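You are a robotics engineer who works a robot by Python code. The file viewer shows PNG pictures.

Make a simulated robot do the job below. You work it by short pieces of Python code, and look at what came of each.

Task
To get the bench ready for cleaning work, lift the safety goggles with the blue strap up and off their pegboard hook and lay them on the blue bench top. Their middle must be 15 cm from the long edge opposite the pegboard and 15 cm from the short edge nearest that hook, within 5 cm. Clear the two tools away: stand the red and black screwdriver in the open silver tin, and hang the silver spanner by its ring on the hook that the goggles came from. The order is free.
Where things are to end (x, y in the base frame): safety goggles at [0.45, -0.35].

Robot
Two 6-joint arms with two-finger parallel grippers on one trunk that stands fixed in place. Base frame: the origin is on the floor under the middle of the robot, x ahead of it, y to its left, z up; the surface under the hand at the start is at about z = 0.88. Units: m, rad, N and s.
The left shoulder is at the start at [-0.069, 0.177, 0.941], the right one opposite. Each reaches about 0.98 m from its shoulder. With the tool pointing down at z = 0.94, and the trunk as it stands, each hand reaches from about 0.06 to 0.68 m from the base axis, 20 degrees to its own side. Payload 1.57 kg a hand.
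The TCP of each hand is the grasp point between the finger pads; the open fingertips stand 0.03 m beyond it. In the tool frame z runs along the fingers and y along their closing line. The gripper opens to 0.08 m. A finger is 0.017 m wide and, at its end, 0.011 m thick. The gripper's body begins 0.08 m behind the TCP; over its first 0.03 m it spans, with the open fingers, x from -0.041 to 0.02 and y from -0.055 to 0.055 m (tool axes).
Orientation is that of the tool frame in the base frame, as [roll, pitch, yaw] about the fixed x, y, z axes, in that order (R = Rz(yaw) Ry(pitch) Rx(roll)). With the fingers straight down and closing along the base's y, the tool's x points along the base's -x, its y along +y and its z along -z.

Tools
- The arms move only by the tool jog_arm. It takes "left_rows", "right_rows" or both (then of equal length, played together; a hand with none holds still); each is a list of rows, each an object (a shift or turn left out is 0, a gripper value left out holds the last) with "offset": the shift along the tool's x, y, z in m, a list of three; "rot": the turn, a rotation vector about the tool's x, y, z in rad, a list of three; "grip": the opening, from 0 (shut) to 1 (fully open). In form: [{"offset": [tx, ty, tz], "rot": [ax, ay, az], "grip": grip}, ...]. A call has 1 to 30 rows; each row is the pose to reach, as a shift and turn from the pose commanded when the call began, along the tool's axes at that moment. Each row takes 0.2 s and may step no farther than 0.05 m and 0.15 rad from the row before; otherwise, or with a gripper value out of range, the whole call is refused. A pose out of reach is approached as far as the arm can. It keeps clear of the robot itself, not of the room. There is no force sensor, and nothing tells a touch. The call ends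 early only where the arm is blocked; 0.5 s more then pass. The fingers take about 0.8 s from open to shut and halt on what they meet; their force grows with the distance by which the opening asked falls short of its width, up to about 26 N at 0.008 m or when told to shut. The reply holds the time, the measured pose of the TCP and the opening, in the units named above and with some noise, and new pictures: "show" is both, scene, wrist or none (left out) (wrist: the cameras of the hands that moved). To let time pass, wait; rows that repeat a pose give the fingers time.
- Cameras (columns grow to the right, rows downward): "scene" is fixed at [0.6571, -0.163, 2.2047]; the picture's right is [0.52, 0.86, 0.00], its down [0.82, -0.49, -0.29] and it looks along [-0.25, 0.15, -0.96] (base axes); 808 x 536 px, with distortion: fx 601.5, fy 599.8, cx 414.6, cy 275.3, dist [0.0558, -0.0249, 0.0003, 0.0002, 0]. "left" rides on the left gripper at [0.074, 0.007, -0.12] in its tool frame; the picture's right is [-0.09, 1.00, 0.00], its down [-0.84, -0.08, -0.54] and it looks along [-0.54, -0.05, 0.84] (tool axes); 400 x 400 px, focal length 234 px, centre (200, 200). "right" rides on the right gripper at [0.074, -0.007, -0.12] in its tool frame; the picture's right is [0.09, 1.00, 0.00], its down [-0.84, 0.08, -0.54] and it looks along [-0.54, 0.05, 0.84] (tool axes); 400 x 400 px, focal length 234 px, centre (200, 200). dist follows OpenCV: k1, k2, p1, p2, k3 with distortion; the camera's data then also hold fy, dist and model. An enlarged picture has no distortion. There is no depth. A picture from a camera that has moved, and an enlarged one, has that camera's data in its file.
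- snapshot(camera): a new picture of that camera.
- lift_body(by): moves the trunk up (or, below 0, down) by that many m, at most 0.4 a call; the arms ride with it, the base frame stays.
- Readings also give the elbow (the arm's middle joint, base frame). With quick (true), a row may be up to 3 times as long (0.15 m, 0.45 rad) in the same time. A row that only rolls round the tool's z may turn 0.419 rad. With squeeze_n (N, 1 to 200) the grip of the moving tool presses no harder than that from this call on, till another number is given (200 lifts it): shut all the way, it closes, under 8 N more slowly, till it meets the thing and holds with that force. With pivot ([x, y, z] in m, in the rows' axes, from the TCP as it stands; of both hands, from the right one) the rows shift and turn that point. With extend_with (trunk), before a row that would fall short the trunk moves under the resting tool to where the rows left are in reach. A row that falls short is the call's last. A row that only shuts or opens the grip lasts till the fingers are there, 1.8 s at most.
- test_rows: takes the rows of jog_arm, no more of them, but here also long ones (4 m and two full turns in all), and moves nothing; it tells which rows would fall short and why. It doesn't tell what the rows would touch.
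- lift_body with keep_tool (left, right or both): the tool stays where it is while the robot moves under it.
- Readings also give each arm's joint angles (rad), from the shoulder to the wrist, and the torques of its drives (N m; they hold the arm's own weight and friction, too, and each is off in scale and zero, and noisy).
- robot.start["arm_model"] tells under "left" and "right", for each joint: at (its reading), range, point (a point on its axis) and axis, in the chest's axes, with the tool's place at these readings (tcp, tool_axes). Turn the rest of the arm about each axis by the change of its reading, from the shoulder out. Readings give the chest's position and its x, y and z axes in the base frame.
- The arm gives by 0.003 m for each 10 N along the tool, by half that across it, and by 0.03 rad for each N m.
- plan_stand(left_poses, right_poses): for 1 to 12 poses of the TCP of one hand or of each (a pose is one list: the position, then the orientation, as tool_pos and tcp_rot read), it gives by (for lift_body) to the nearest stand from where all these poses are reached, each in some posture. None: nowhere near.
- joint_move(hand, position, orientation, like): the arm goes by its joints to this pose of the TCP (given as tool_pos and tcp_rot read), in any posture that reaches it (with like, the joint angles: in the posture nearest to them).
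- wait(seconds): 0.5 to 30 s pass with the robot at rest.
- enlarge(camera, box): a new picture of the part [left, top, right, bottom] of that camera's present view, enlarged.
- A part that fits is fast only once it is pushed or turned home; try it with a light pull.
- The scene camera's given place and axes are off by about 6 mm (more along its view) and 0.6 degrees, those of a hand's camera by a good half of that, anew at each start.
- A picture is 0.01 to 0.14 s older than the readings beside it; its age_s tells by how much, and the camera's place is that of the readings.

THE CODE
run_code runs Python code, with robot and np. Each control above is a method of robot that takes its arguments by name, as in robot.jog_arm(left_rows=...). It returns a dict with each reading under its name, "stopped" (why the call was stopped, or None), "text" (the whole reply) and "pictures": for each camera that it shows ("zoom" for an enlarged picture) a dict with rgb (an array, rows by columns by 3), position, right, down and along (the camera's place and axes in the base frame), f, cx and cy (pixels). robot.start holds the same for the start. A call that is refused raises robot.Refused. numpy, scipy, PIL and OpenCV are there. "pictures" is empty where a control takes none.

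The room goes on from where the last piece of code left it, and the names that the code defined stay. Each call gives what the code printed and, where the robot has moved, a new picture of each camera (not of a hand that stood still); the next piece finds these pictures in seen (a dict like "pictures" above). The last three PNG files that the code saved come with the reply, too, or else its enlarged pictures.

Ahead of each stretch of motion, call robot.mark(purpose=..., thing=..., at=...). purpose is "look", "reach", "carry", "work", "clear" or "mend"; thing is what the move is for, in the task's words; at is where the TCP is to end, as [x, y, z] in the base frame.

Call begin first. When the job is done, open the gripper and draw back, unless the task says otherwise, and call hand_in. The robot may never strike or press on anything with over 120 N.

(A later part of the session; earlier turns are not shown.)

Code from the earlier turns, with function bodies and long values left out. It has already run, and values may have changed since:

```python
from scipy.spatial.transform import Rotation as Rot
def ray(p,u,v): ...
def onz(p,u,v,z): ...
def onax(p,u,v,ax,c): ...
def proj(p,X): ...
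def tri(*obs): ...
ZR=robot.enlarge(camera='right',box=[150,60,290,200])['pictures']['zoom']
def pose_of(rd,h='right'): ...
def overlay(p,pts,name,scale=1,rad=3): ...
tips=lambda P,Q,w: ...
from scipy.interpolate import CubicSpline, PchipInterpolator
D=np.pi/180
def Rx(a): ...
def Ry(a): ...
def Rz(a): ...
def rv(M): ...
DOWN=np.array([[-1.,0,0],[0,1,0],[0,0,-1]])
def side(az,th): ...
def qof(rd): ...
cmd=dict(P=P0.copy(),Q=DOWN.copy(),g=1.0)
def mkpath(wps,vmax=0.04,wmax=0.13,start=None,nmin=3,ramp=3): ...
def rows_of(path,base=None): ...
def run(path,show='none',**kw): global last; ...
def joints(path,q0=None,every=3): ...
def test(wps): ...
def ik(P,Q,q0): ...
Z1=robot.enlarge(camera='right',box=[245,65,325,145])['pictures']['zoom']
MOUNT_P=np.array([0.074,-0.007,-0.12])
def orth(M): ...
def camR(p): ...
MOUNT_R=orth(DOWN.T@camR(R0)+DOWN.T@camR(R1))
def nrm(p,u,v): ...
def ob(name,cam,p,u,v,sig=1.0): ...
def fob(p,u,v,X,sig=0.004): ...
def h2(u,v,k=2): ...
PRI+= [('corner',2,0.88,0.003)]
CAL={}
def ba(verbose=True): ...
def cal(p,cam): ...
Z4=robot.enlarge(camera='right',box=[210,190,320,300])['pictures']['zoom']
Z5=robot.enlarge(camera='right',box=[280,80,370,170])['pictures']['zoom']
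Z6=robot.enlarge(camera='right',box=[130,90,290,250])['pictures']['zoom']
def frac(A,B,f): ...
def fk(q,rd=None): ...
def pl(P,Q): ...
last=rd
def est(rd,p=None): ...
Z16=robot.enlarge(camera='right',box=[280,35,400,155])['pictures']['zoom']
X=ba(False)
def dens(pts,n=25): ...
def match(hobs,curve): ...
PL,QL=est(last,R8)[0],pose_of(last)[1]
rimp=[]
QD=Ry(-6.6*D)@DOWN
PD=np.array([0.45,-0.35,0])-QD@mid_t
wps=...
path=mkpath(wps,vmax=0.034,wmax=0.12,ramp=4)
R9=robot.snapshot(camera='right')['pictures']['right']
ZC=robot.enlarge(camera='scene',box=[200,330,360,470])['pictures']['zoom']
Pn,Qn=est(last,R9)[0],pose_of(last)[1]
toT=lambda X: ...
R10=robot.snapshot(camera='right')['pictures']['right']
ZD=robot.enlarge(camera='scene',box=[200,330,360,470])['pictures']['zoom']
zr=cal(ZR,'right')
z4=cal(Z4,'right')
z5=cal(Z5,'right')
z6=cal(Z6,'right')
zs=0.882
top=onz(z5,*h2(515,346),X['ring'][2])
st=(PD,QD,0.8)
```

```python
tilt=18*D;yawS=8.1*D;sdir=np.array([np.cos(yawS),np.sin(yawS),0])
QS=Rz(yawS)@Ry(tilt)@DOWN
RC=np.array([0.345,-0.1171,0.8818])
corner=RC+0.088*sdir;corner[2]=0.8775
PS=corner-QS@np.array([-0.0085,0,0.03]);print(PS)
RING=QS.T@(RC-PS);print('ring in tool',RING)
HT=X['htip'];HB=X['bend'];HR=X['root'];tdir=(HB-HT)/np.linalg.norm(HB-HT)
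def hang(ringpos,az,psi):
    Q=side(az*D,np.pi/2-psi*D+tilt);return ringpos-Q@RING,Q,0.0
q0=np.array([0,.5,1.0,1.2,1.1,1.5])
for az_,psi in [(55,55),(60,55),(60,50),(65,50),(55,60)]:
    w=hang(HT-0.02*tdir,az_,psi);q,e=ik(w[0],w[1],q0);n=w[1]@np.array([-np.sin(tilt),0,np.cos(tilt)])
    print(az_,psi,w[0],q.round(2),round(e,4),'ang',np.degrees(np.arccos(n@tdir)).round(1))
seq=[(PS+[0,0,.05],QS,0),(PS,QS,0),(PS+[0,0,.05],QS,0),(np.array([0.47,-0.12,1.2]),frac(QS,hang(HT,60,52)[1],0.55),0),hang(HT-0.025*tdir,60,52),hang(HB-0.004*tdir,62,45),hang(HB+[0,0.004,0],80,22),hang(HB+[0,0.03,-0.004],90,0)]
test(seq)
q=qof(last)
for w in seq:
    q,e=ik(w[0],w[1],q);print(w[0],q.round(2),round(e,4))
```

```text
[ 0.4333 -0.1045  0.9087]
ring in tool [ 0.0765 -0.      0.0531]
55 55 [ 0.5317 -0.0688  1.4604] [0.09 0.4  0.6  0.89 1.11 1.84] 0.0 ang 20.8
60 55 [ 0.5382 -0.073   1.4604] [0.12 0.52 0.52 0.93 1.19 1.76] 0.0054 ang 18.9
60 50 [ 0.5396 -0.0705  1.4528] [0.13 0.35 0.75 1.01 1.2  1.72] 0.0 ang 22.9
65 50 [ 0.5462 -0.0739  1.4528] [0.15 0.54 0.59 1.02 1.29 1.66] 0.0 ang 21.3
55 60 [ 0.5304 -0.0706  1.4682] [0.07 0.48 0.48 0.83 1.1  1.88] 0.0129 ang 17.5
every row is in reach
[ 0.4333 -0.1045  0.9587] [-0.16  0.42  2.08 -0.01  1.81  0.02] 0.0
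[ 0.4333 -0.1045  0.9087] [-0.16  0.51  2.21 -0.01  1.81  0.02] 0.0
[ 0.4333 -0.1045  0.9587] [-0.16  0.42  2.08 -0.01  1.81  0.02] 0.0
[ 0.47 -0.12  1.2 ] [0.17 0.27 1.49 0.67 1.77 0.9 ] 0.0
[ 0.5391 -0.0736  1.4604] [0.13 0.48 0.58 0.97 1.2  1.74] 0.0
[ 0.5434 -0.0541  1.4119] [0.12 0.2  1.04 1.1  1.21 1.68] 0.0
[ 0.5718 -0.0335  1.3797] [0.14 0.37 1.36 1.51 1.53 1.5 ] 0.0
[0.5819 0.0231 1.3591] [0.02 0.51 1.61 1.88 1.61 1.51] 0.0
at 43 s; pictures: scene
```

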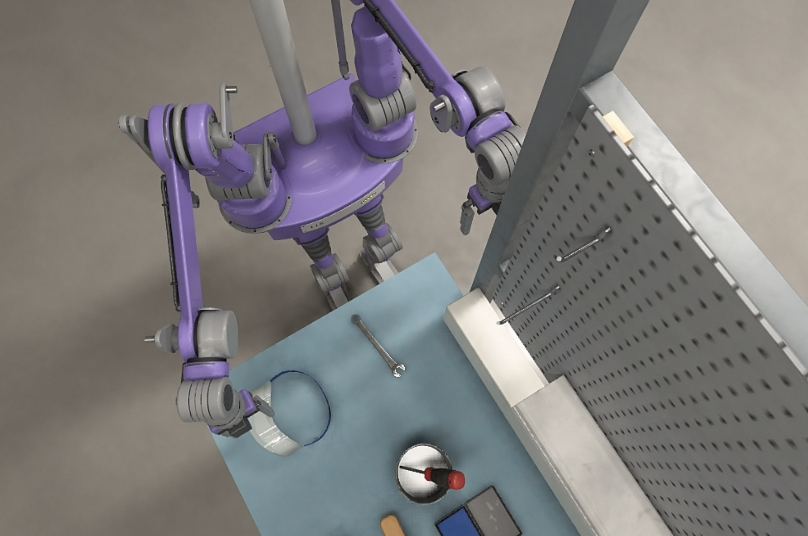

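```python
robot.mark(purpose='reach',thing='silver spanner',at=PS.tolist())
Ppre=PS+[0,0,0.035]
rd=run(mkpath([(np.array([0.437,-0.21,1.005]),frac(QD,QS,0.65),0.55),(Ppre,QS,0.42)]))
R11=robot.snapshot(camera='right')['pictures']['right']
Z18=robot.enlarge(camera='right',box=[120,30,300,210])['pictures']['zoom']
print(est(rd,R11))
overlay(cal(Z18,'right'),tips(PS,QS,rd['right_width'])+[X['ring'],RC+0.088*sdir],'a.png',2.5)
```

```text
t 45.5 n 11 stopped None P [ 0.4338 -0.1051  0.9434] err [ 0.0005 -0.0006 -0.0003] rerr [-0.0007  0.0008 -0.0006] w 0.0339
 q [-0.159, 0.447, 0.0, 2.117, -0.007, 1.813, 0.017] tau [0.05, -17.87, -0.26, -7.89, 0.06, 0.41, 0.07] chest [-0.051, 0.0008, 1.0489]
(array([ 0.4334, -0.1045,  0.9438]), array([[ 0.4338, -0.1051,  0.9434],
       [ 0.4334, -0.1034,  0.9446],
       [ 0.4331, -0.105 ,  0.9433]]))
at 45 s; pictures: scene, right, a.png
```

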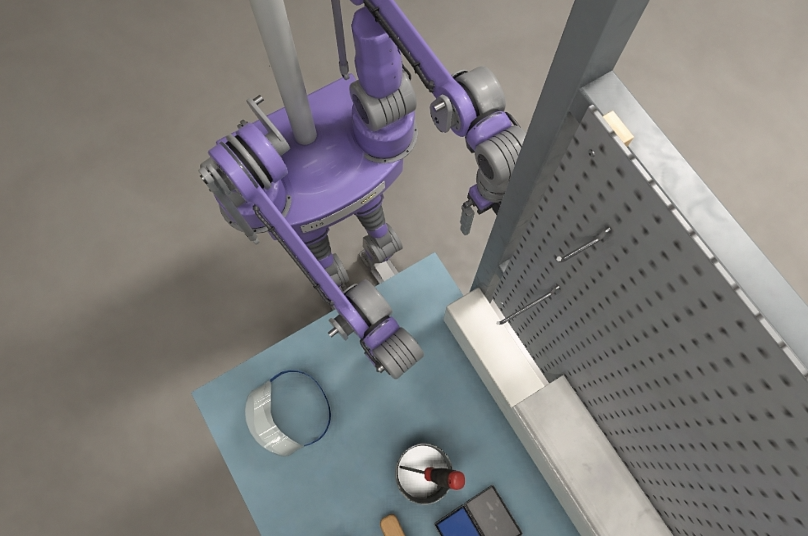

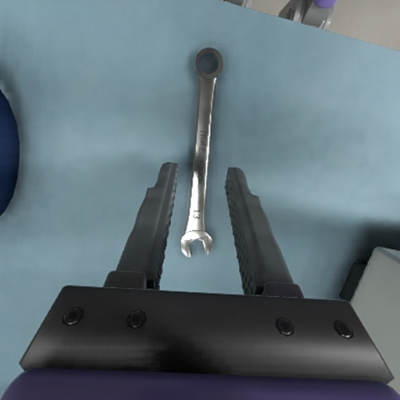

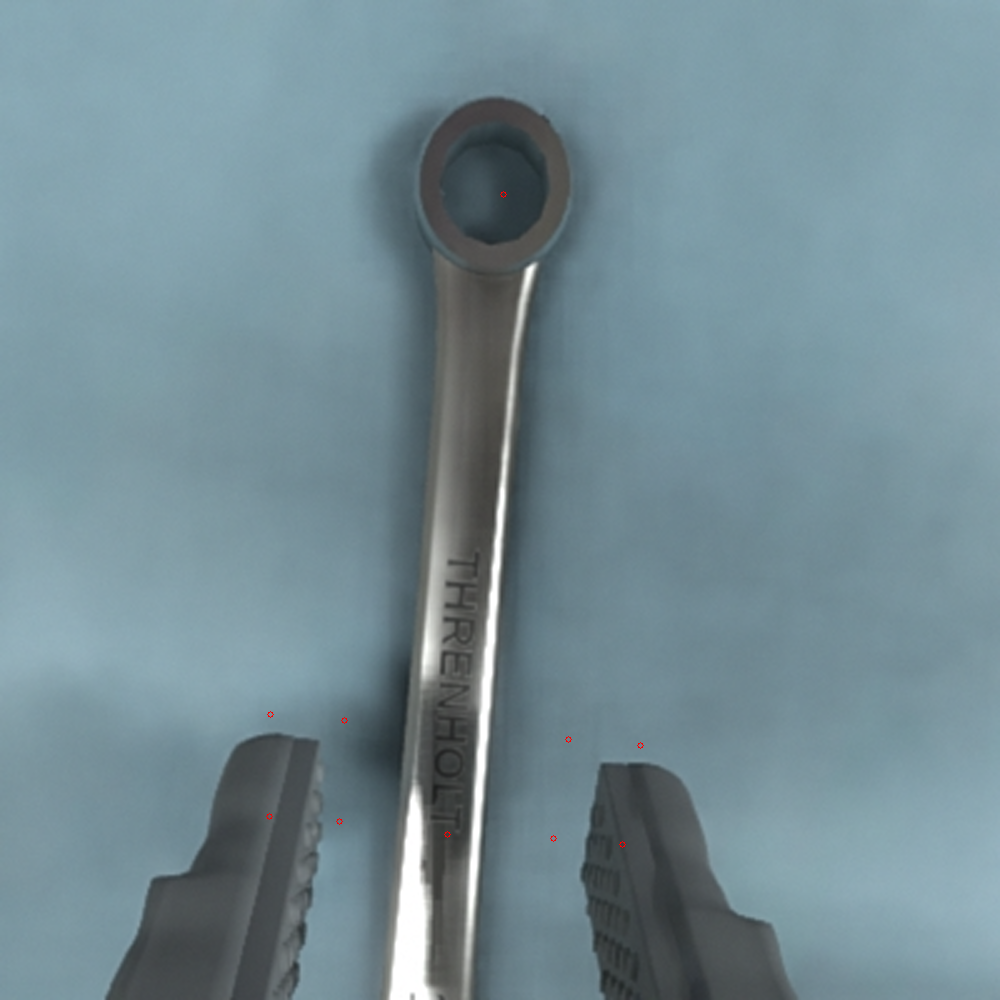

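```python
ob('ring','right',Z18,*h2(495,182,2.5))
PS=PS+[0,-0.0005,0]
robot.mark(purpose='reach',thing='silver spanner',at=PS.tolist())
rd=run([(PS+[0,0,dz],QS,0.42) for dz in (0.028,0.016,0.007,0.002,0)])
R12=robot.snapshot(camera='right')['pictures']['right']
print(est(rd,R12))
Z19=robot.enlarge(camera='right',box=[150,130,260,240])['pictures']['zoom']
Z20=robot.enlarge(camera='right',box=[170,5,250,85])['pictures']['zoom']
overlay(Z19,[],'a.png',2.5);overlay(Z20,[],'b.png',2)
```

```text
t 46.7 n 5 stopped None P [ 0.434  -0.1045  0.9109] err [0.0007 0.0005 0.0022] rerr [ 0.0004  0.0009 -0.003 ] w 0.0339
 q [-0.155, 0.508, 0.0, 2.206, -0.005, 1.815, 0.016] tau [-0.47, -17.11, -0.2, -5.86, 0.08, -0.02, 0.05] chest [-0.0513, 0.0008, 1.0491]
(array([ 0.4339, -0.1046,  0.9116]), array([[ 0.434 , -0.1045,  0.9109],
       [ 0.4335, -0.1045,  0.9122],
       [ 0.4341, -0.1049,  0.9116]]))
at 47 s; pictures: scene, right, a.png, b.png
```

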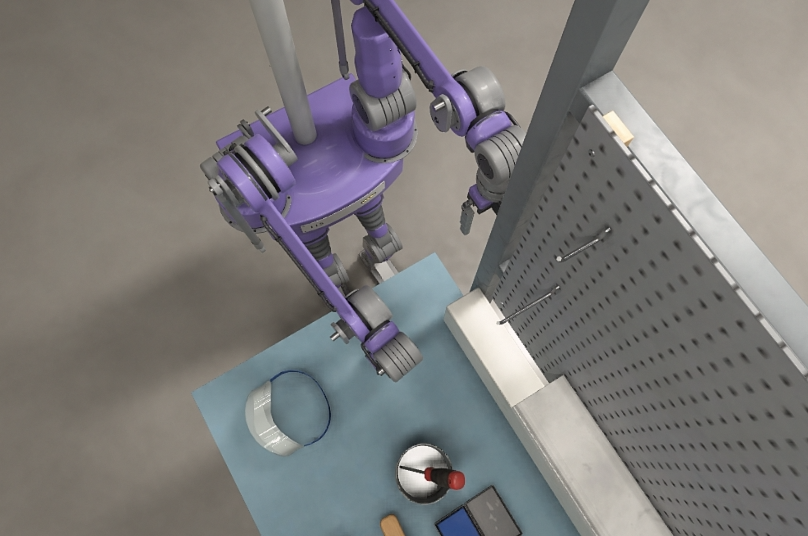

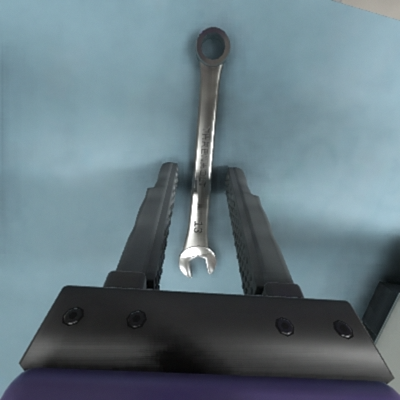

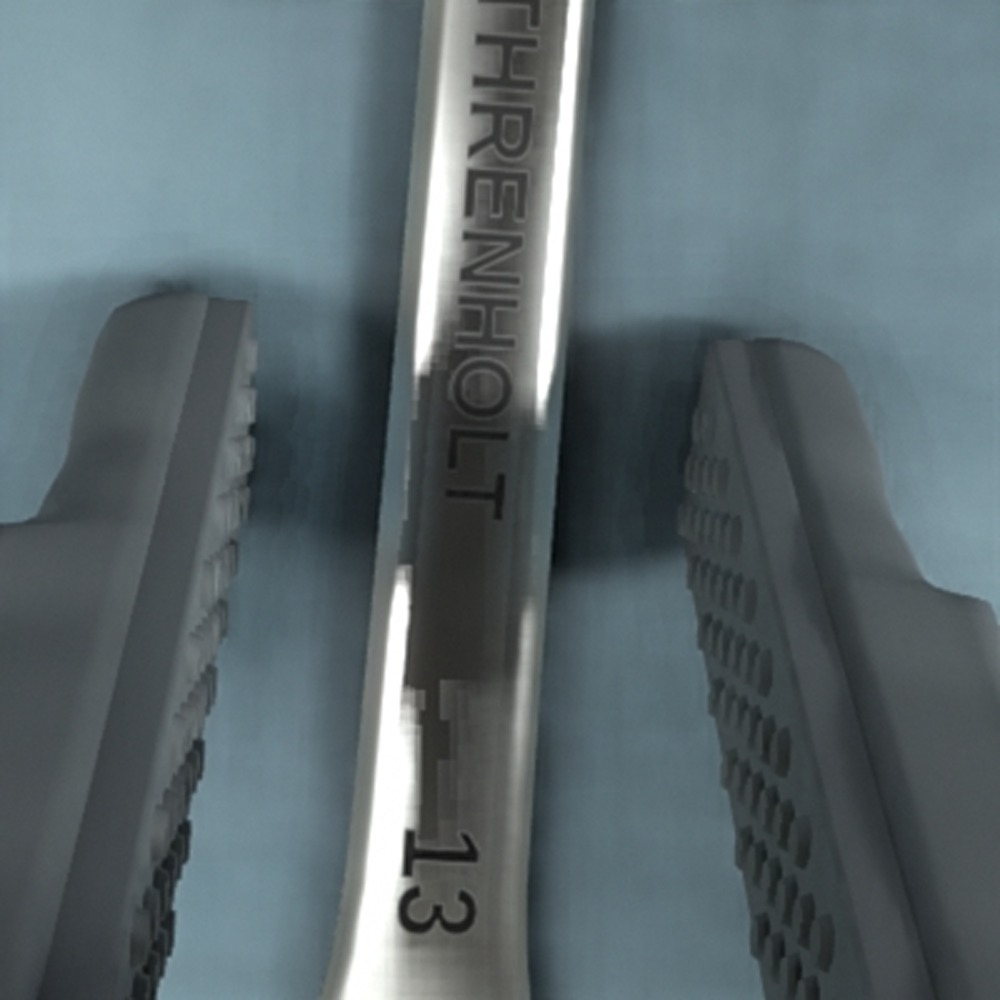

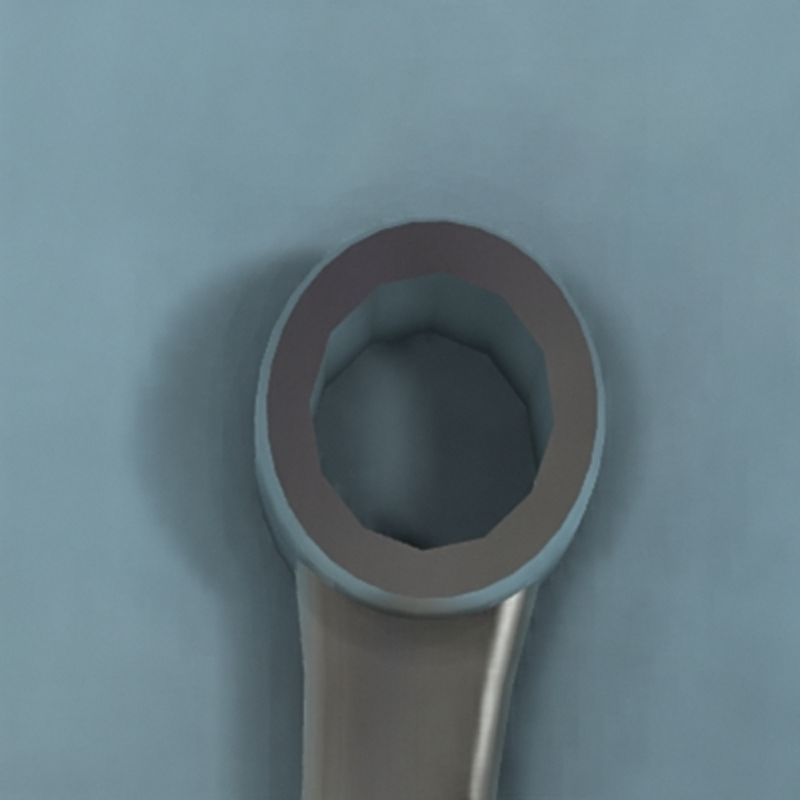

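```python
ob('ring','right',Z20,*h2(433,410,2))
PS2=PS+[0,0,0.0024]
robot.mark(purpose='reach',thing='silver spanner',at=PS2.tolist())
rd=run([(PS2,QS,0.36),(PS2,QS,0.0)],squeeze_n=12)
R13=robot.snapshot(camera='right')['pictures']['right']
print(est(rd,R13))
Z21=robot.enlarge(camera='right',box=[170,5,250,85])['pictures']['zoom']
Z22=robot.enlarge(camera='right',box=[140,160,260,280])['pictures']['zoom']
overlay(Z21,[],'a.png',2);overlay(Z22,[],'b.png',2)
```

```text
t 48.2 n 2 stopped None P [ 0.4342 -0.1045  0.911 ] err [ 0.0009  0.0005 -0.0001] rerr [ 0.0004  0.0009 -0.003 ] w 0.0135
 q [-0.155, 0.506, 0.0, 2.204, -0.005, 1.813, 0.016] tau [-0.32, -18.2, -0.26, -7.74, -0.02, 0.34, 0.05] chest [-0.051, 0.0007, 1.0489]
(array([ 0.4341, -0.1047,  0.9117]), array([[ 0.4342, -0.1045,  0.911 ],
       [ 0.4339, -0.1045,  0.9123],
       [ 0.4342, -0.105 ,  0.9117]]))
at 48 s; pictures: scene, right, a.png, b.png
```

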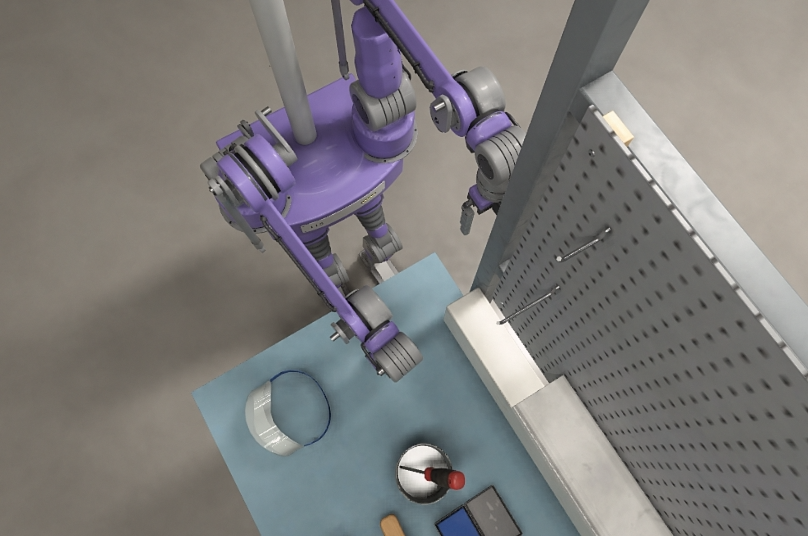

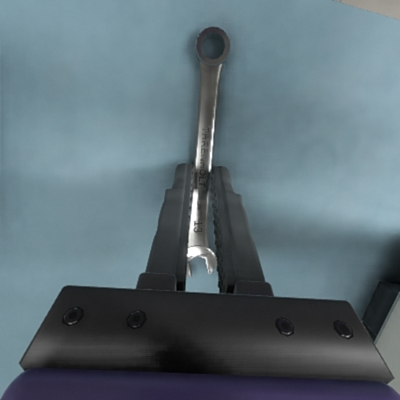

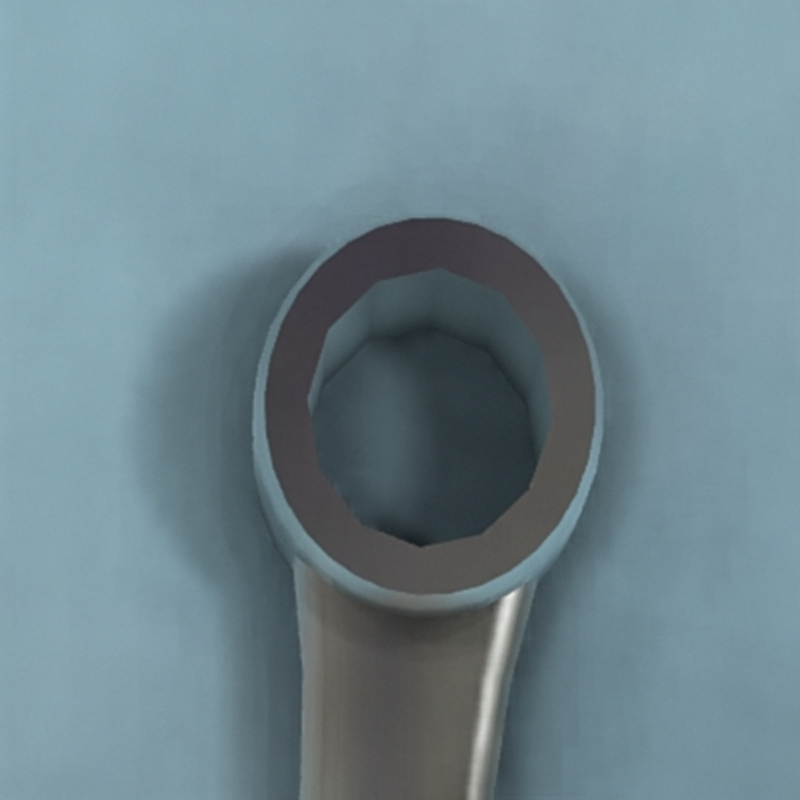

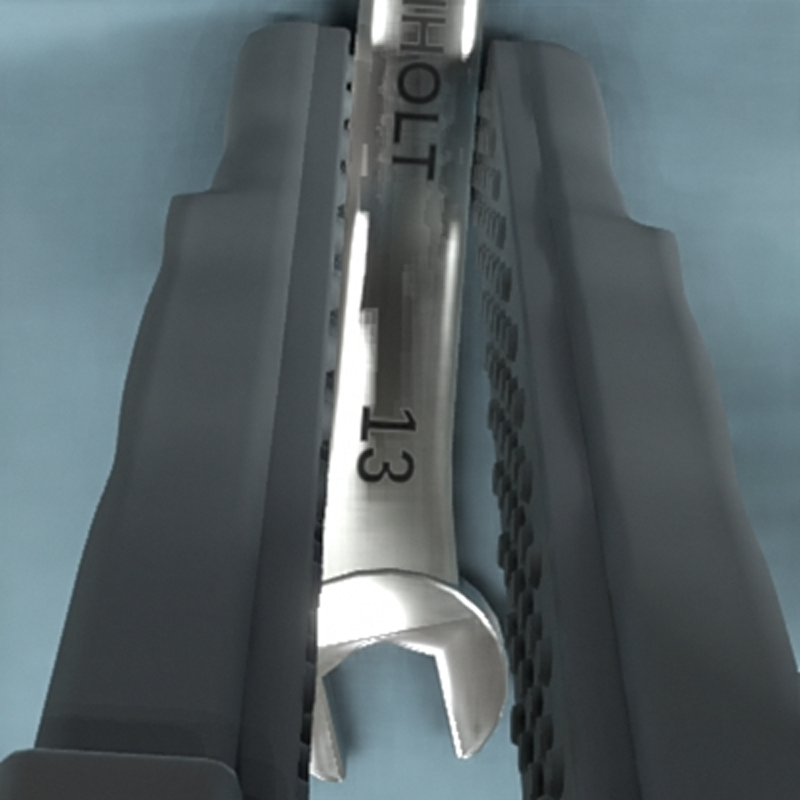

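```python
PRI[:]=[('corner',2,0.88,0.0007),('ring',2,0.889,0.0007)]
X=ba(False)
for n in('htip','bend','root','ring'):print(n,X[n])
print(CAL['c'])
HT=X['htip'];HB=X['bend'];HR=X['root'];tdir=(HB-HT)/np.linalg.norm(HB-HT)
def toolcam(p):
    "the picture's camera in the tool frame"
    e=CAL['c']['right'];q=dict(p);q['position']=MOUNT_P+MOUNT_R@e[:3];R=MOUNT_R@Rot.from_rotvec(e[3:]).as_matrix();q['right'],q['down'],q['along']=R.T;return q
NT=QS.T@np.array([0,0,-1.]);ctip=np.array([-0.0085,0,0.03])
o,d=ray(toolcam(Z21),*h2(430,407,2));RTOP=o+d*((ctip@NT-0.009)-o@NT)/(d@NT)
RING=RTOP+0.0045*NT;print('ring top',RTOP,'mid',RING,NT)
def onpl(p,u,v,c=RTOP):
    o,d=ray(p,u,v);return o+d*((c-o)@NT)/(d@NT)
tc=toolcam(Z21);print('outer',np.linalg.norm(onpl(tc,*h2(266,400))-onpl(tc,*h2(595,410))),np.linalg.norm(onpl(tc,*h2(437,218))-onpl(tc,*h2(423,594))),'inner',np.linalg.norm(onpl(tc,*h2(308,397))-onpl(tc,*h2(551,416))))
AZ,PSI=58,52
W3=hang(HT-0.021*tdir,AZ,PSI)
W2=hang(HT-0.021*tdir+np.array([-0.025,-0.05,-0.03]),AZ,PSI+4)
wps=[(PS2+[0,0,0.04],QS,0),(np.array([0.465,-0.125,1.2]),frac(QS,W3[1],0.5),0),(W2[0],frac(QS,W3[1],0.92),0),W3]
path=mkpath(wps,vmax=0.042,wmax=0.13,ramp=3.5);print(len(path));joints(path);test(path)
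for p,Q,g in path[-9:]:print('ring',p+Q@RING)
```

```text
htip [0.5821 0.011  1.4713]
bend [0.5818 0.0193 1.4524]
root [0.582  0.0977 1.4492]
ring [ 0.3448 -0.1177  0.8887]
{'scene': array([ 0.0023,  0.0039, -0.0034, -0.0001,  0.0061,  0.0039]), 'right': array([-0.0007, -0.0009, -0.0008,  0.0037, -0.0034,  0.0054]), 'left': array([-0.0029, -0.0022,  0.0017,  0.004 , -0.0009, -0.0013])}
ring top [ 0.0781 -0.0003  0.0487] mid [ 0.0767 -0.0003  0.053 ] [-0.309   0.      0.9511]
outer 0.019881947624689502 0.019993923106606772 inner 0.014719349654959829
23
0 [ 0.4333 -0.105   0.9205] q [-0.16  0.49  2.18 -0.01  1.81  0.01] e 0.0 w6 [ 0.501 -0.095  1.13 ]
3 [ 0.4358 -0.1076  1.0159] q [-0.12  0.36  1.91  0.05  1.83  0.08] e 0.0 w6 [ 0.508 -0.111  1.224]
6 [ 0.4455 -0.1161  1.0906] q [-0.01  0.33  1.71  0.26  1.85  0.33] e 0.0 w6 [ 0.522 -0.17   1.29 ]
9 [ 0.456  -0.1227  1.1477] q [0.09 0.3  1.58 0.47 1.84 0.6 ] e 0.0 w6 [ 0.519 -0.224  1.332]
12 [ 0.4683 -0.125   1.2227] q [0.18 0.26 1.42 0.67 1.77 0.88] e 0.0 w6 [ 0.5   -0.264  1.39 ]
15 [ 0.4821 -0.1247  1.3227] q [0.24 0.24 1.16 0.83 1.65 1.17] e 0.0 w6 [ 0.471 -0.286  1.472]
18 [ 0.5024 -0.1235  1.4133] q [0.26 0.29 0.88 0.95 1.46 1.46] e 0.0 w6 [ 0.443 -0.289  1.546]
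21 [ 0.5329 -0.0794  1.4539] q [0.14 0.35 0.71 0.97 1.2  1.73] e 0.0 w6 [ 0.439 -0.235  1.578]
22 [ 0.5367 -0.0712  1.4565] q [0.12 0.36 0.69 0.96 1.17 1.77] e 0.0 w6 [ 0.44  -0.226  1.58 ]
every row is in reach
ring [ 0.4537 -0.0359  1.3039]
ring [ 0.4699 -0.0342  1.3417]
ring [ 0.4869 -0.034   1.3782]
ring [ 0.5049 -0.0351  1.4121]
ring [ 0.524  -0.0376  1.4421]
ring [ 0.5445 -0.0406  1.4667]
ring [ 0.5647 -0.0207  1.481 ]
ring [ 0.5768 -0.0044  1.4876]
ring [0.5824 0.0026 1.4905]
at 48 s; pictures: scene
```

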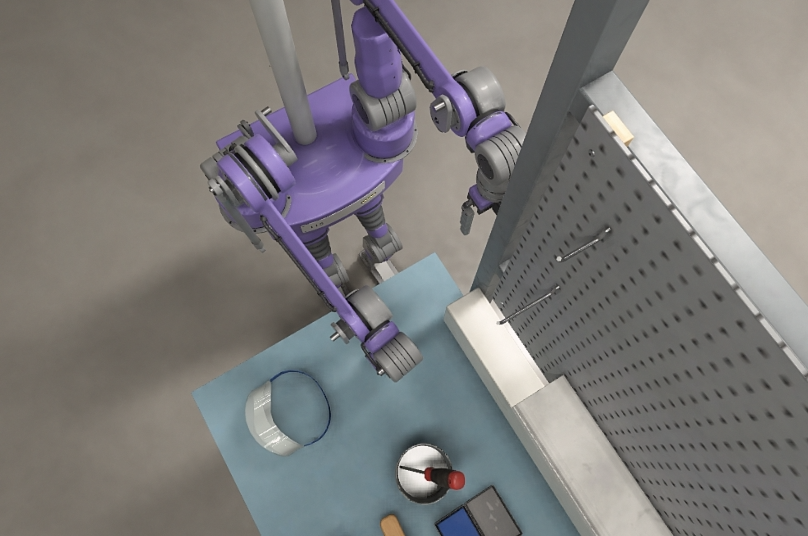

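```python
robot.mark(purpose='carry',thing='silver spanner',at=W3[0].tolist())
rd=run(path,squeeze_n=24)
R14=robot.snapshot(camera='right')['pictures']['right']
print(est(rd,R14))
Z23=robot.enlarge(camera='right',box=[170,5,250,85])['pictures']['zoom']
ZI=robot.enlarge(camera='scene',box=[455,295,545,355])['pictures']['zoom']
P,Q=est(rd,R14)[0],pose_of(rd)[1]
overlay(cal(Z23,'right'),[HT,HB,P+Q@RTOP],'a.png',2);overlay(cal(ZI,'scene'),[HT,P+Q@RTOP],'b.png',1.5)
```

```text
t 53.3 n 23 stopped None P [ 0.5376 -0.0706  1.4566] err [0.0009 0.0006 0.0001] rerr [-0.0008 -0.0006  0.0004] w 0.0132
 q [0.115, 0.372, 0.0, 0.682, 0.963, 1.166, 1.765] tau [0.34, -16.66, -0.21, -7.52, 0.98, -0.11, 0.03] chest [-0.0508, 0.0007, 1.049]
(array([ 0.5374, -0.0711,  1.4568]), array([[ 0.5376, -0.0706,  1.4566],
       [ 0.5374, -0.0696,  1.4573],
       [ 0.5372, -0.0729,  1.4563]]))
at 53 s; pictures: scene, right, a.png, b.png
```

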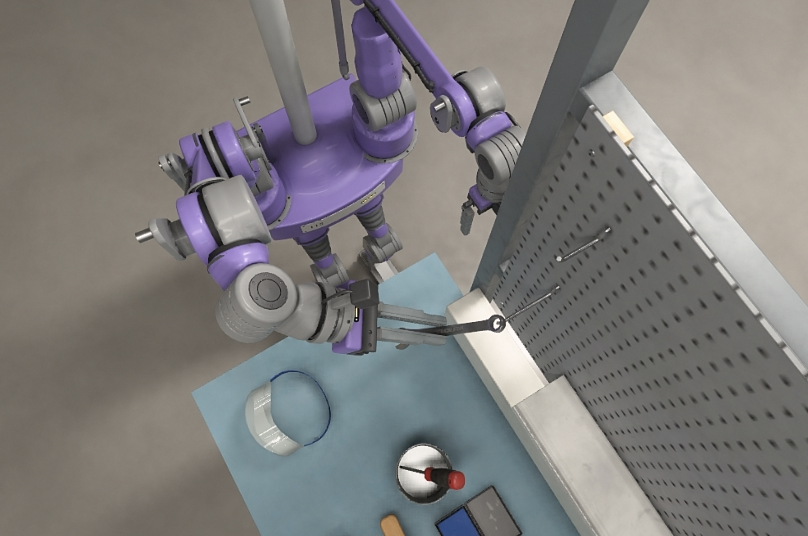

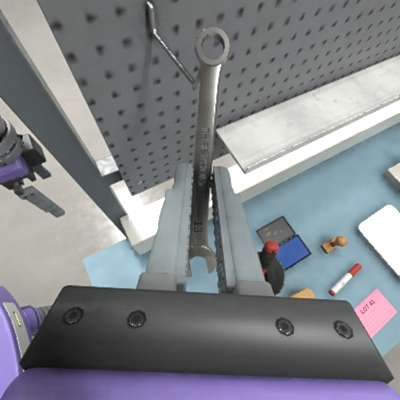

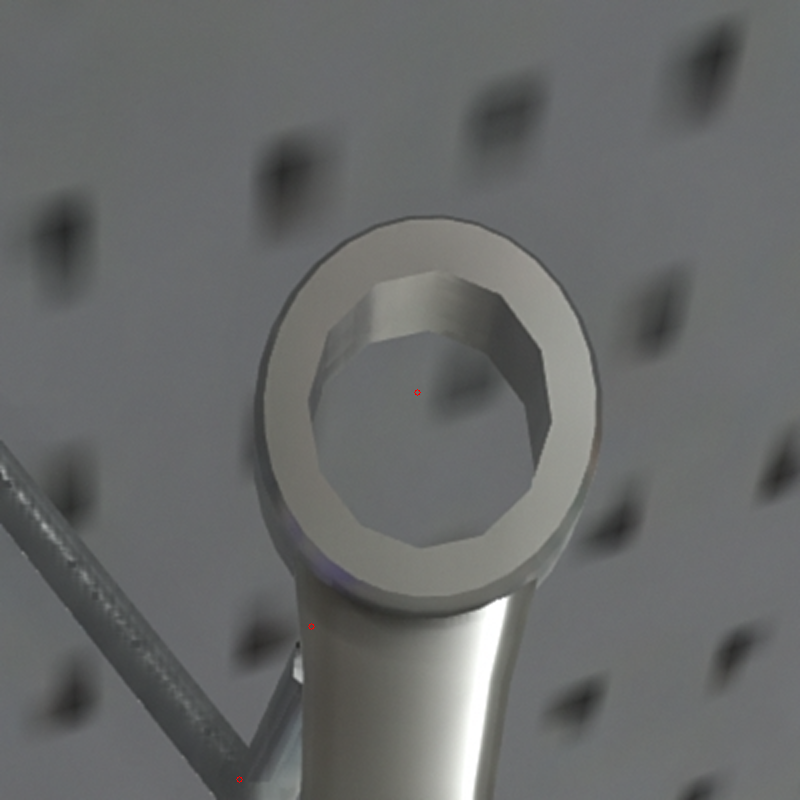

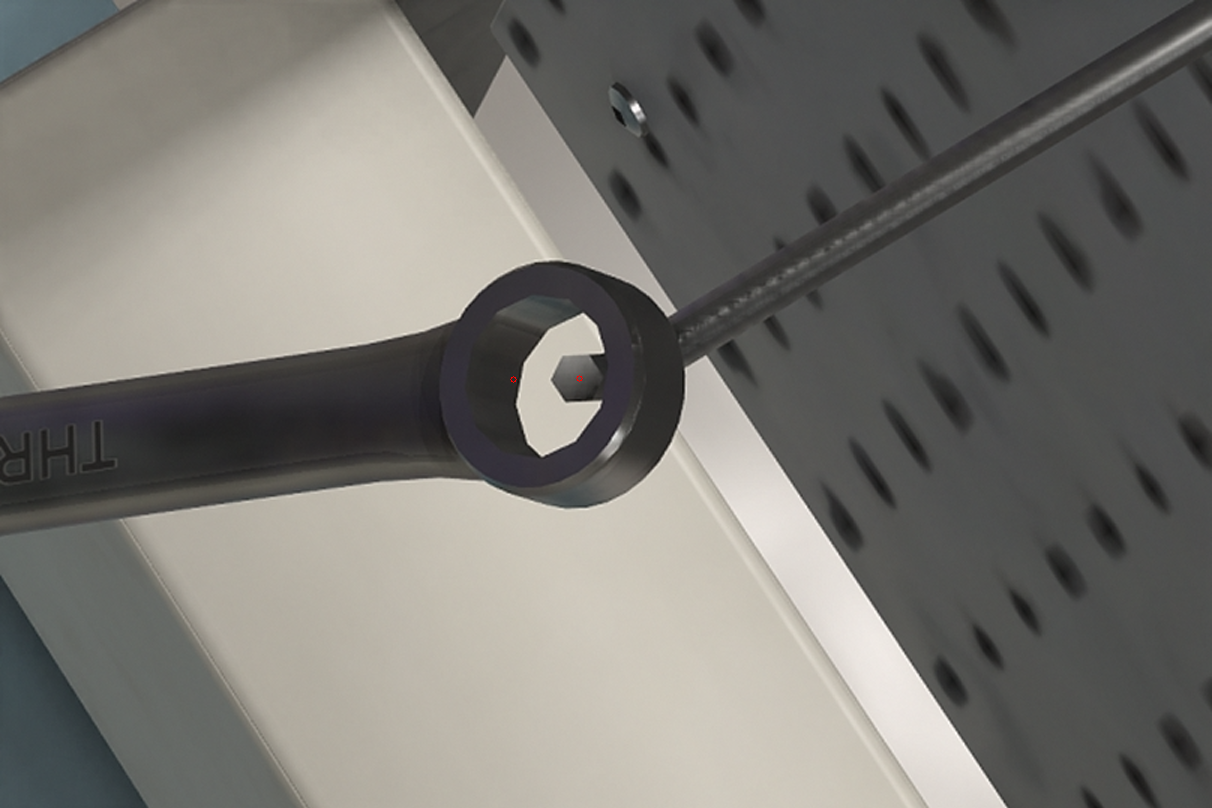

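```python
Z24=robot.enlarge(camera='right',box=[135,0,235,100])['pictures']['zoom']
Z25=robot.enlarge(camera='right',box=[175,48,215,88])['pictures']['zoom']
overlay(Z24,[],'a.png',2.5);overlay(Z25,[],'b.png',2)
a=cal(ZI,'scene');b=cal(Z23,'right')
rt=tri((a,*h2(537,375,1.5)),(b,*h2(430,407,2)));tp=tri((a,*h2(578,378,1.5)),(b,*h2(323,668,2)))
print('ringtop',rt,'model',P+Q@RTOP);print('tip',tp,'model',HT)
print('px per mm at tip',2*b['f']/((tp[0]-b['position'])@b['along'])/1000)
```

```text
ringtop (array([0.5829, 0.0023, 1.4924]), [0.0009, 0.0009]) model [0.5816 0.0004 1.4943]
tip (array([0.5824, 0.011 , 1.4684]), [0.0009, 0.0009]) model [0.5821 0.011  1.4713]
px per mm at tip 13.847202821143163
at 53 s; pictures: a.png, b.png
```

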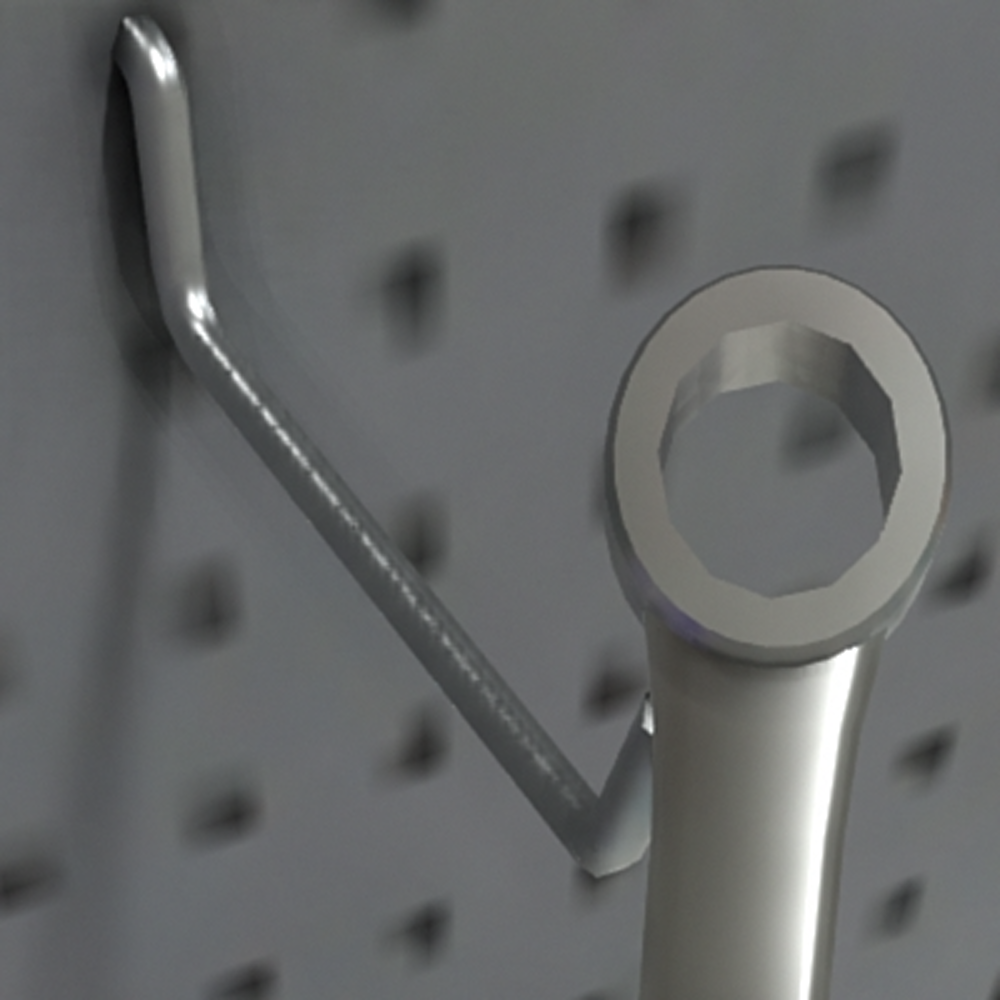

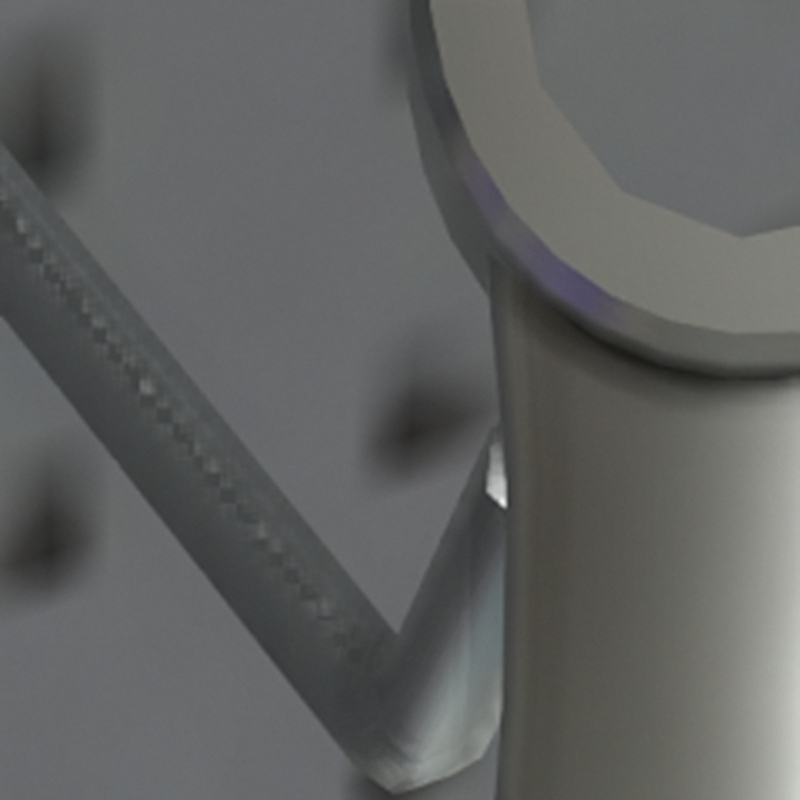

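```python
from scipy.optimize import minimize
rel=tp[0]-rt[0]
delta=(HT-rel)-(cmd['P']+cmd['Q']@RTOP);print('delta',delta)
Lt=np.linalg.norm(HB-HT);sdh=(HR-HB)/np.linalg.norm(HR-HB)
def rod(s): return HT+s*tdir if s<Lt else HB+(s-Lt)*sdh
RODP=np.array([rod(s) for s in np.arange(0,0.09,0.0005)])
def clear(c,Q):
    n=Q@NT;d=RODP-c;h=d@n;rho=np.linalg.norm(d-np.outer(h,n),axis=1)
    dr=np.maximum(np.maximum(0.0071-rho,rho-0.0107),0);dh=np.maximum(np.abs(h)-0.0045,0)
    return np.min(np.hypot(dr,dh))-0.0024
ks=[-0.021,0.0,0.009,0.016,0.0206,0.026,0.034,0.05]
faz=PchipInterpolator(ks,[58,60,66,74,80,85,89,90]);fps=PchipInterpolator(ks,[52,52,49,42,34,24,12,2])
plan=[];q=qof(last)
for s_ in [-0.016,-0.010,-0.005,-0.001,0.003,0.006,0.009,0.012,0.0145,0.017,0.019,0.021,0.023,0.025,0.028,0.031,0.035,0.04,0.045,0.05]:
    az_,ps_=float(faz(s_)),float(fps(s_));Q=hang(HT,az_,ps_)[1];n=Q@NT;e1=Q[:,1];e2=np.cross(n,e1);c0=rod(s_)
    if s_>0.004:
        r_=minimize(lambda x:-clear(c0+0.001*(x[0]*e1+x[1]*e2),Q)*1000+0.02*x@x,[0,0],method='Nelder-Mead',options=dict(initial_simplex=[[0,0],[1,0],[0,1]]));c=c0+0.001*(r_.x[0]*e1+r_.x[1]*e2)
    else:c=c0
    w=hang(c-delta,az_,ps_);q,e=ik(w[0],w[1],q);plan.append((s_,c,w))
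    print(s_,round(az_),round(ps_),c,'clr',round(clear(c,Q)*1000,1),'TCP',w[0],q.round(2),round(e,4))
test([p[2] for p in plan])
```

```text
delta [0.0017 0.0021 0.0012]
-0.016 58 52 [0.5823 0.0046 1.486 ] clr 8.0 TCP [ 0.5351 -0.0713  1.4507] [0.12 0.32 0.74 0.96 1.17 1.76] 0.0
-0.01 59 52 [0.5822 0.007  1.4805] clr 3.5 TCP [ 0.5356 -0.0693  1.4452] [0.12 0.31 0.77 0.96 1.17 1.76] 0.0
-0.005 59 52 [0.5822 0.009  1.4759] clr 2.5 TCP [ 0.5363 -0.0677  1.4407] [0.11 0.3  0.8  0.96 1.18 1.75] 0.0
-0.001 60 52 [0.5821 0.0106 1.4722] clr 2.6 TCP [ 0.5371 -0.0666  1.437 ] [0.11 0.3  0.81 0.97 1.19 1.75] 0.0
0.003 61 52 [0.5821 0.0122 1.4685] clr 2.6 TCP [ 0.539  -0.0658  1.4327] [0.12 0.3  0.83 0.98 1.21 1.73] 0.0
0.006 63 50 [0.582  0.0134 1.4658] clr 2.6 TCP [ 0.5422 -0.0656  1.4282] [0.13 0.31 0.86 1.01 1.25 1.69] 0.0
0.009 66 49 [0.582  0.0146 1.4631] clr 2.5 TCP [ 0.5461 -0.0651  1.4233] [0.13 0.33 0.89 1.04 1.29 1.66] 0.0
0.012 69 47 [0.582  0.0158 1.4603] clr 2.4 TCP [ 0.5509 -0.0641  1.4172] [0.15 0.35 0.93 1.08 1.34 1.61] 0.0
0.0145 72 44 [0.582  0.0169 1.4581] clr 2.2 TCP [ 0.5557 -0.0625  1.4109] [0.15 0.37 0.98 1.14 1.4  1.57] 0.0
0.017 75 41 [0.5822 0.0182 1.4562] clr 2.4 TCP [ 0.5609 -0.0597  1.4044] [0.16 0.39 1.03 1.19 1.45 1.54] 0.0
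0.019 78 37 [0.5823 0.0194 1.4549] clr 2.6 TCP [ 0.5654 -0.0562  1.3984] [0.16 0.41 1.09 1.25 1.5  1.52] 0.0
0.021 80 33 [0.5818 0.0207 1.4539] clr 2.7 TCP [ 0.5686 -0.0517  1.3926] [0.16 0.42 1.15 1.32 1.55 1.5 ] 0.0
0.023 82 29 [0.5817 0.0222 1.4531] clr 2.7 TCP [ 0.5715 -0.0465  1.3873] [0.16 0.44 1.2  1.38 1.58 1.49] 0.0
0.025 84 26 [0.5818 0.0238 1.4525] clr 2.6 TCP [ 0.5742 -0.0408  1.3824] [0.15 0.45 1.26 1.44 1.61 1.49] 0.0
0.028 86 21 [0.5819 0.0266 1.4521] clr 2.9 TCP [ 0.5769 -0.0317  1.3766] [0.13 0.47 1.33 1.53 1.64 1.5 ] 0.0
0.031 88 16 [0.5819 0.0296 1.4519] clr 3.5 TCP [ 0.5788 -0.0222  1.3719] [0.12 0.48 1.4  1.61 1.66 1.5 ] 0.0
0.035 89 11 [0.5819 0.0336 1.4518] clr 3.9 TCP [ 0.5799 -0.0117  1.368 ] [0.09 0.49 1.46 1.69 1.66 1.51] 0.0
0.04 90 7 [0.5819 0.0386 1.4516] clr 4.3 TCP [ 0.5803 -0.0004  1.3648] [0.07 0.49 1.52 1.77 1.65 1.51] 0.0
0.045 90 3 [0.5819 0.0436 1.4514] clr 4.6 TCP [0.5805 0.0096 1.3626] [0.05 0.5  1.56 1.83 1.63 1.51] 0.0
0.05 90 2 [0.5819 0.0486 1.4512] clr 4.7 TCP [0.5806 0.0168 1.3616] [0.03 0.5  1.58 1.85 1.62 1.51] 0.0
every row is in reach
at 53 s; pictures: scene
```

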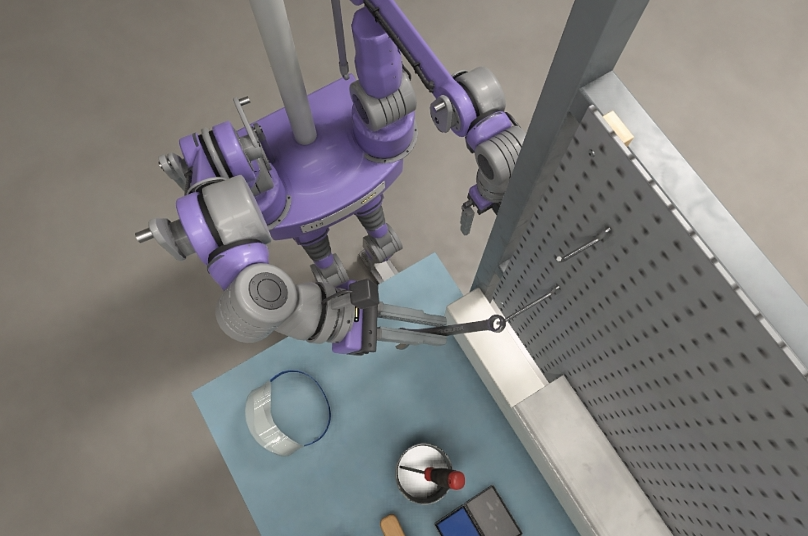

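```python
robot.mark(purpose='carry',thing='silver spanner',at=plan[-1][2][0].tolist())
rd=run([p[2] for p in plan[:6]])
def look(tag):
    Ra=robot.enlarge(camera='right',box=[170,5,250,85])['pictures']['zoom']
    Sa=robot.enlarge(camera='scene',box=[470,290,560,350])['pictures']['zoom']
    overlay(Ra,[],'a.png',2);overlay(Sa,[],'b.png',1.5);return Ra,Sa
Z26,ZJ=look(1)
```

```text
t 54.8 n 6 stopped None P [ 0.5418 -0.0671  1.4272] err [-0.0004 -0.0015 -0.001 ] rerr [-0.0018 -0.003   0.0003] w 0.0132
 q [0.124, 0.316, 0.0, 0.853, 1.005, 1.244, 1.691] tau [0.07, -16.19, -0.31, -8.59, 1.04, -0.03, 0.05] chest [-0.0507, 0.0006, 1.049]
at 55 s; pictures: scene, right, a.png, b.png
```

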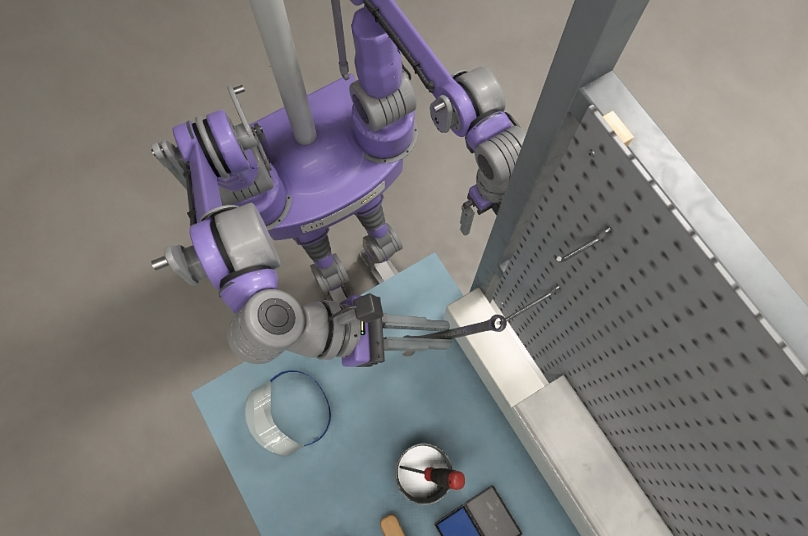

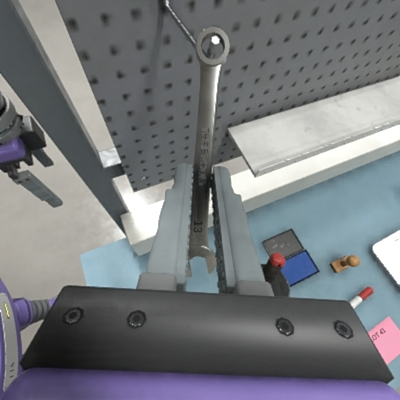

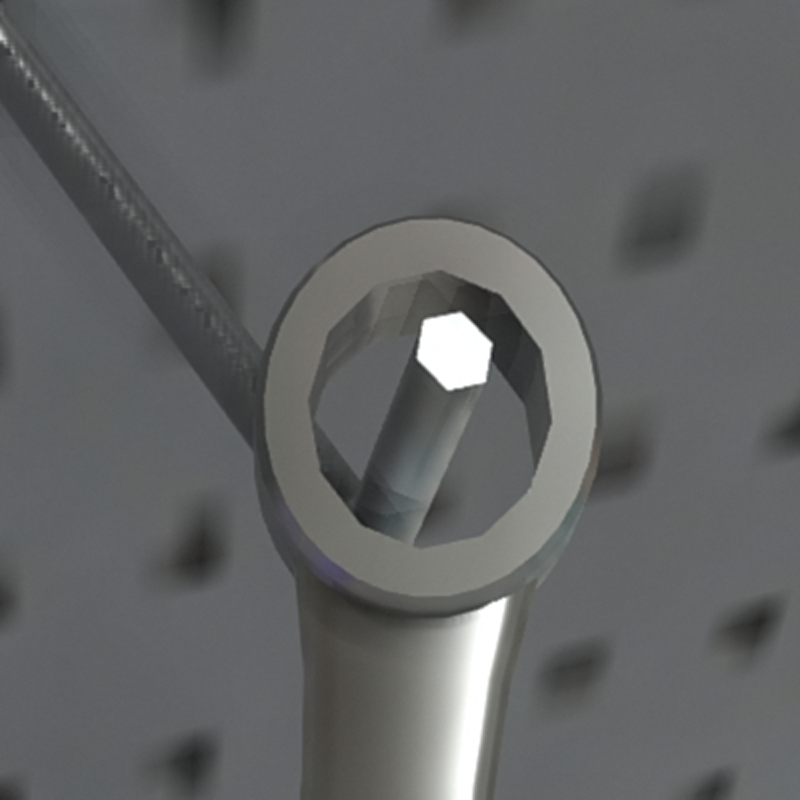

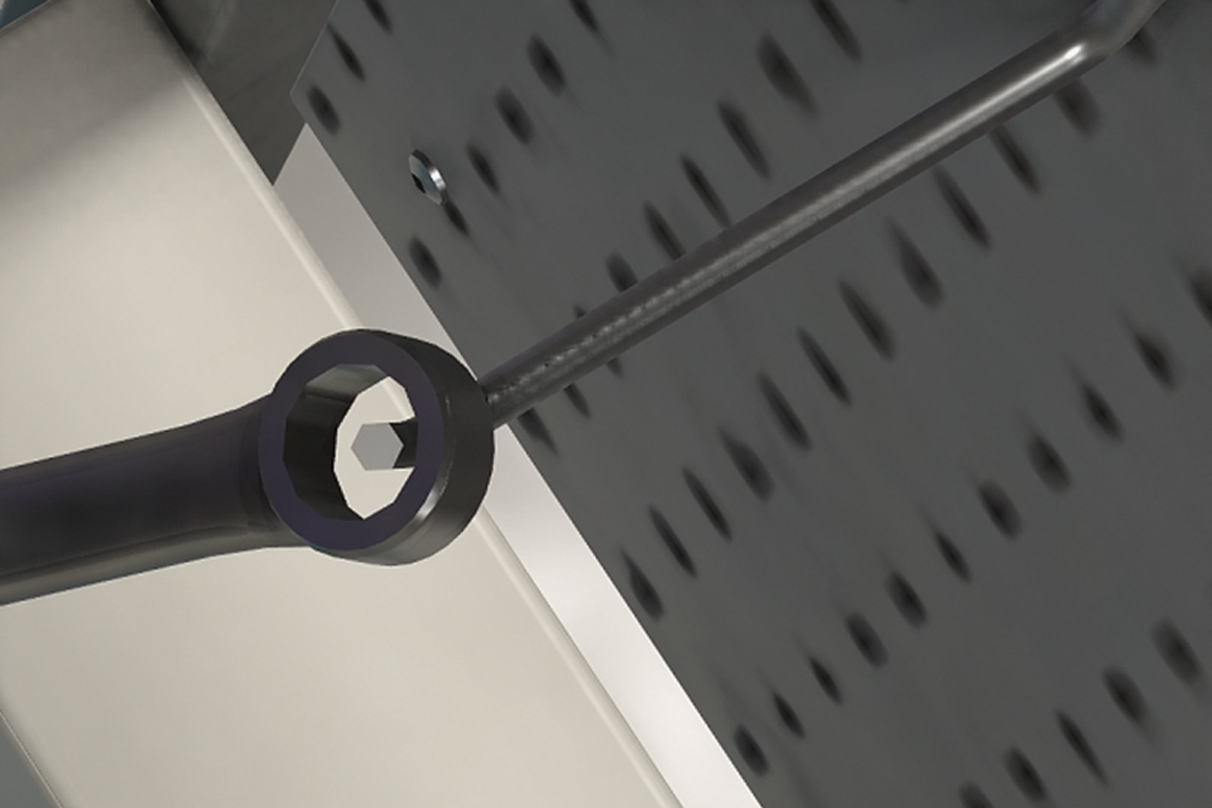

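```python
a=cal(ZJ,'scene');b=cal(Z26,'right')
rt=tri((a,*h2(351,440,1.5)),(b,*h2(430,407,2)));tp=tri((a,*h2(377,446,1.5)),(b,*h2(454,350,2)))
rel=tp[0]-rt[0];d2=(HT-rel)-(cmd['P']+cmd['Q']@RTOP);print(rt,tp,'delta now',d2,'before',delta)
corr=np.clip(0.8*(delta-d2),-0.002,0.002);print(corr)
rd=run([(p[2][0]+corr,p[2][1],0.0) for p in plan[6:15]])
Z27,ZK=look(2)
```

```text
(array([0.5801, 0.01  , 1.4666]), [0.0004, 0.0004]) (array([0.582 , 0.0113, 1.4689]), [0.0003, 0.0003]) delta now [0.0011 0.001  0.001 ] before [0.0017 0.0021 0.0012]
[0.0005 0.0009 0.0002]
t 57.0 n 9 stopped None P [ 0.578  -0.0314  1.3769] err [ 0.0007 -0.0006  0.0001] rerr [ 0.0035  0.     -0.0001] w 0.0132
 q [0.133, 0.469, 0.0, 1.328, 1.532, 1.637, 1.496] tau [-0.14, -19.39, -0.22, -10.18, 1.1, -0.01, 0.1] chest [-0.0508, 0.0007, 1.049]
at 57 s; pictures: scene, right, a.png, b.png
```

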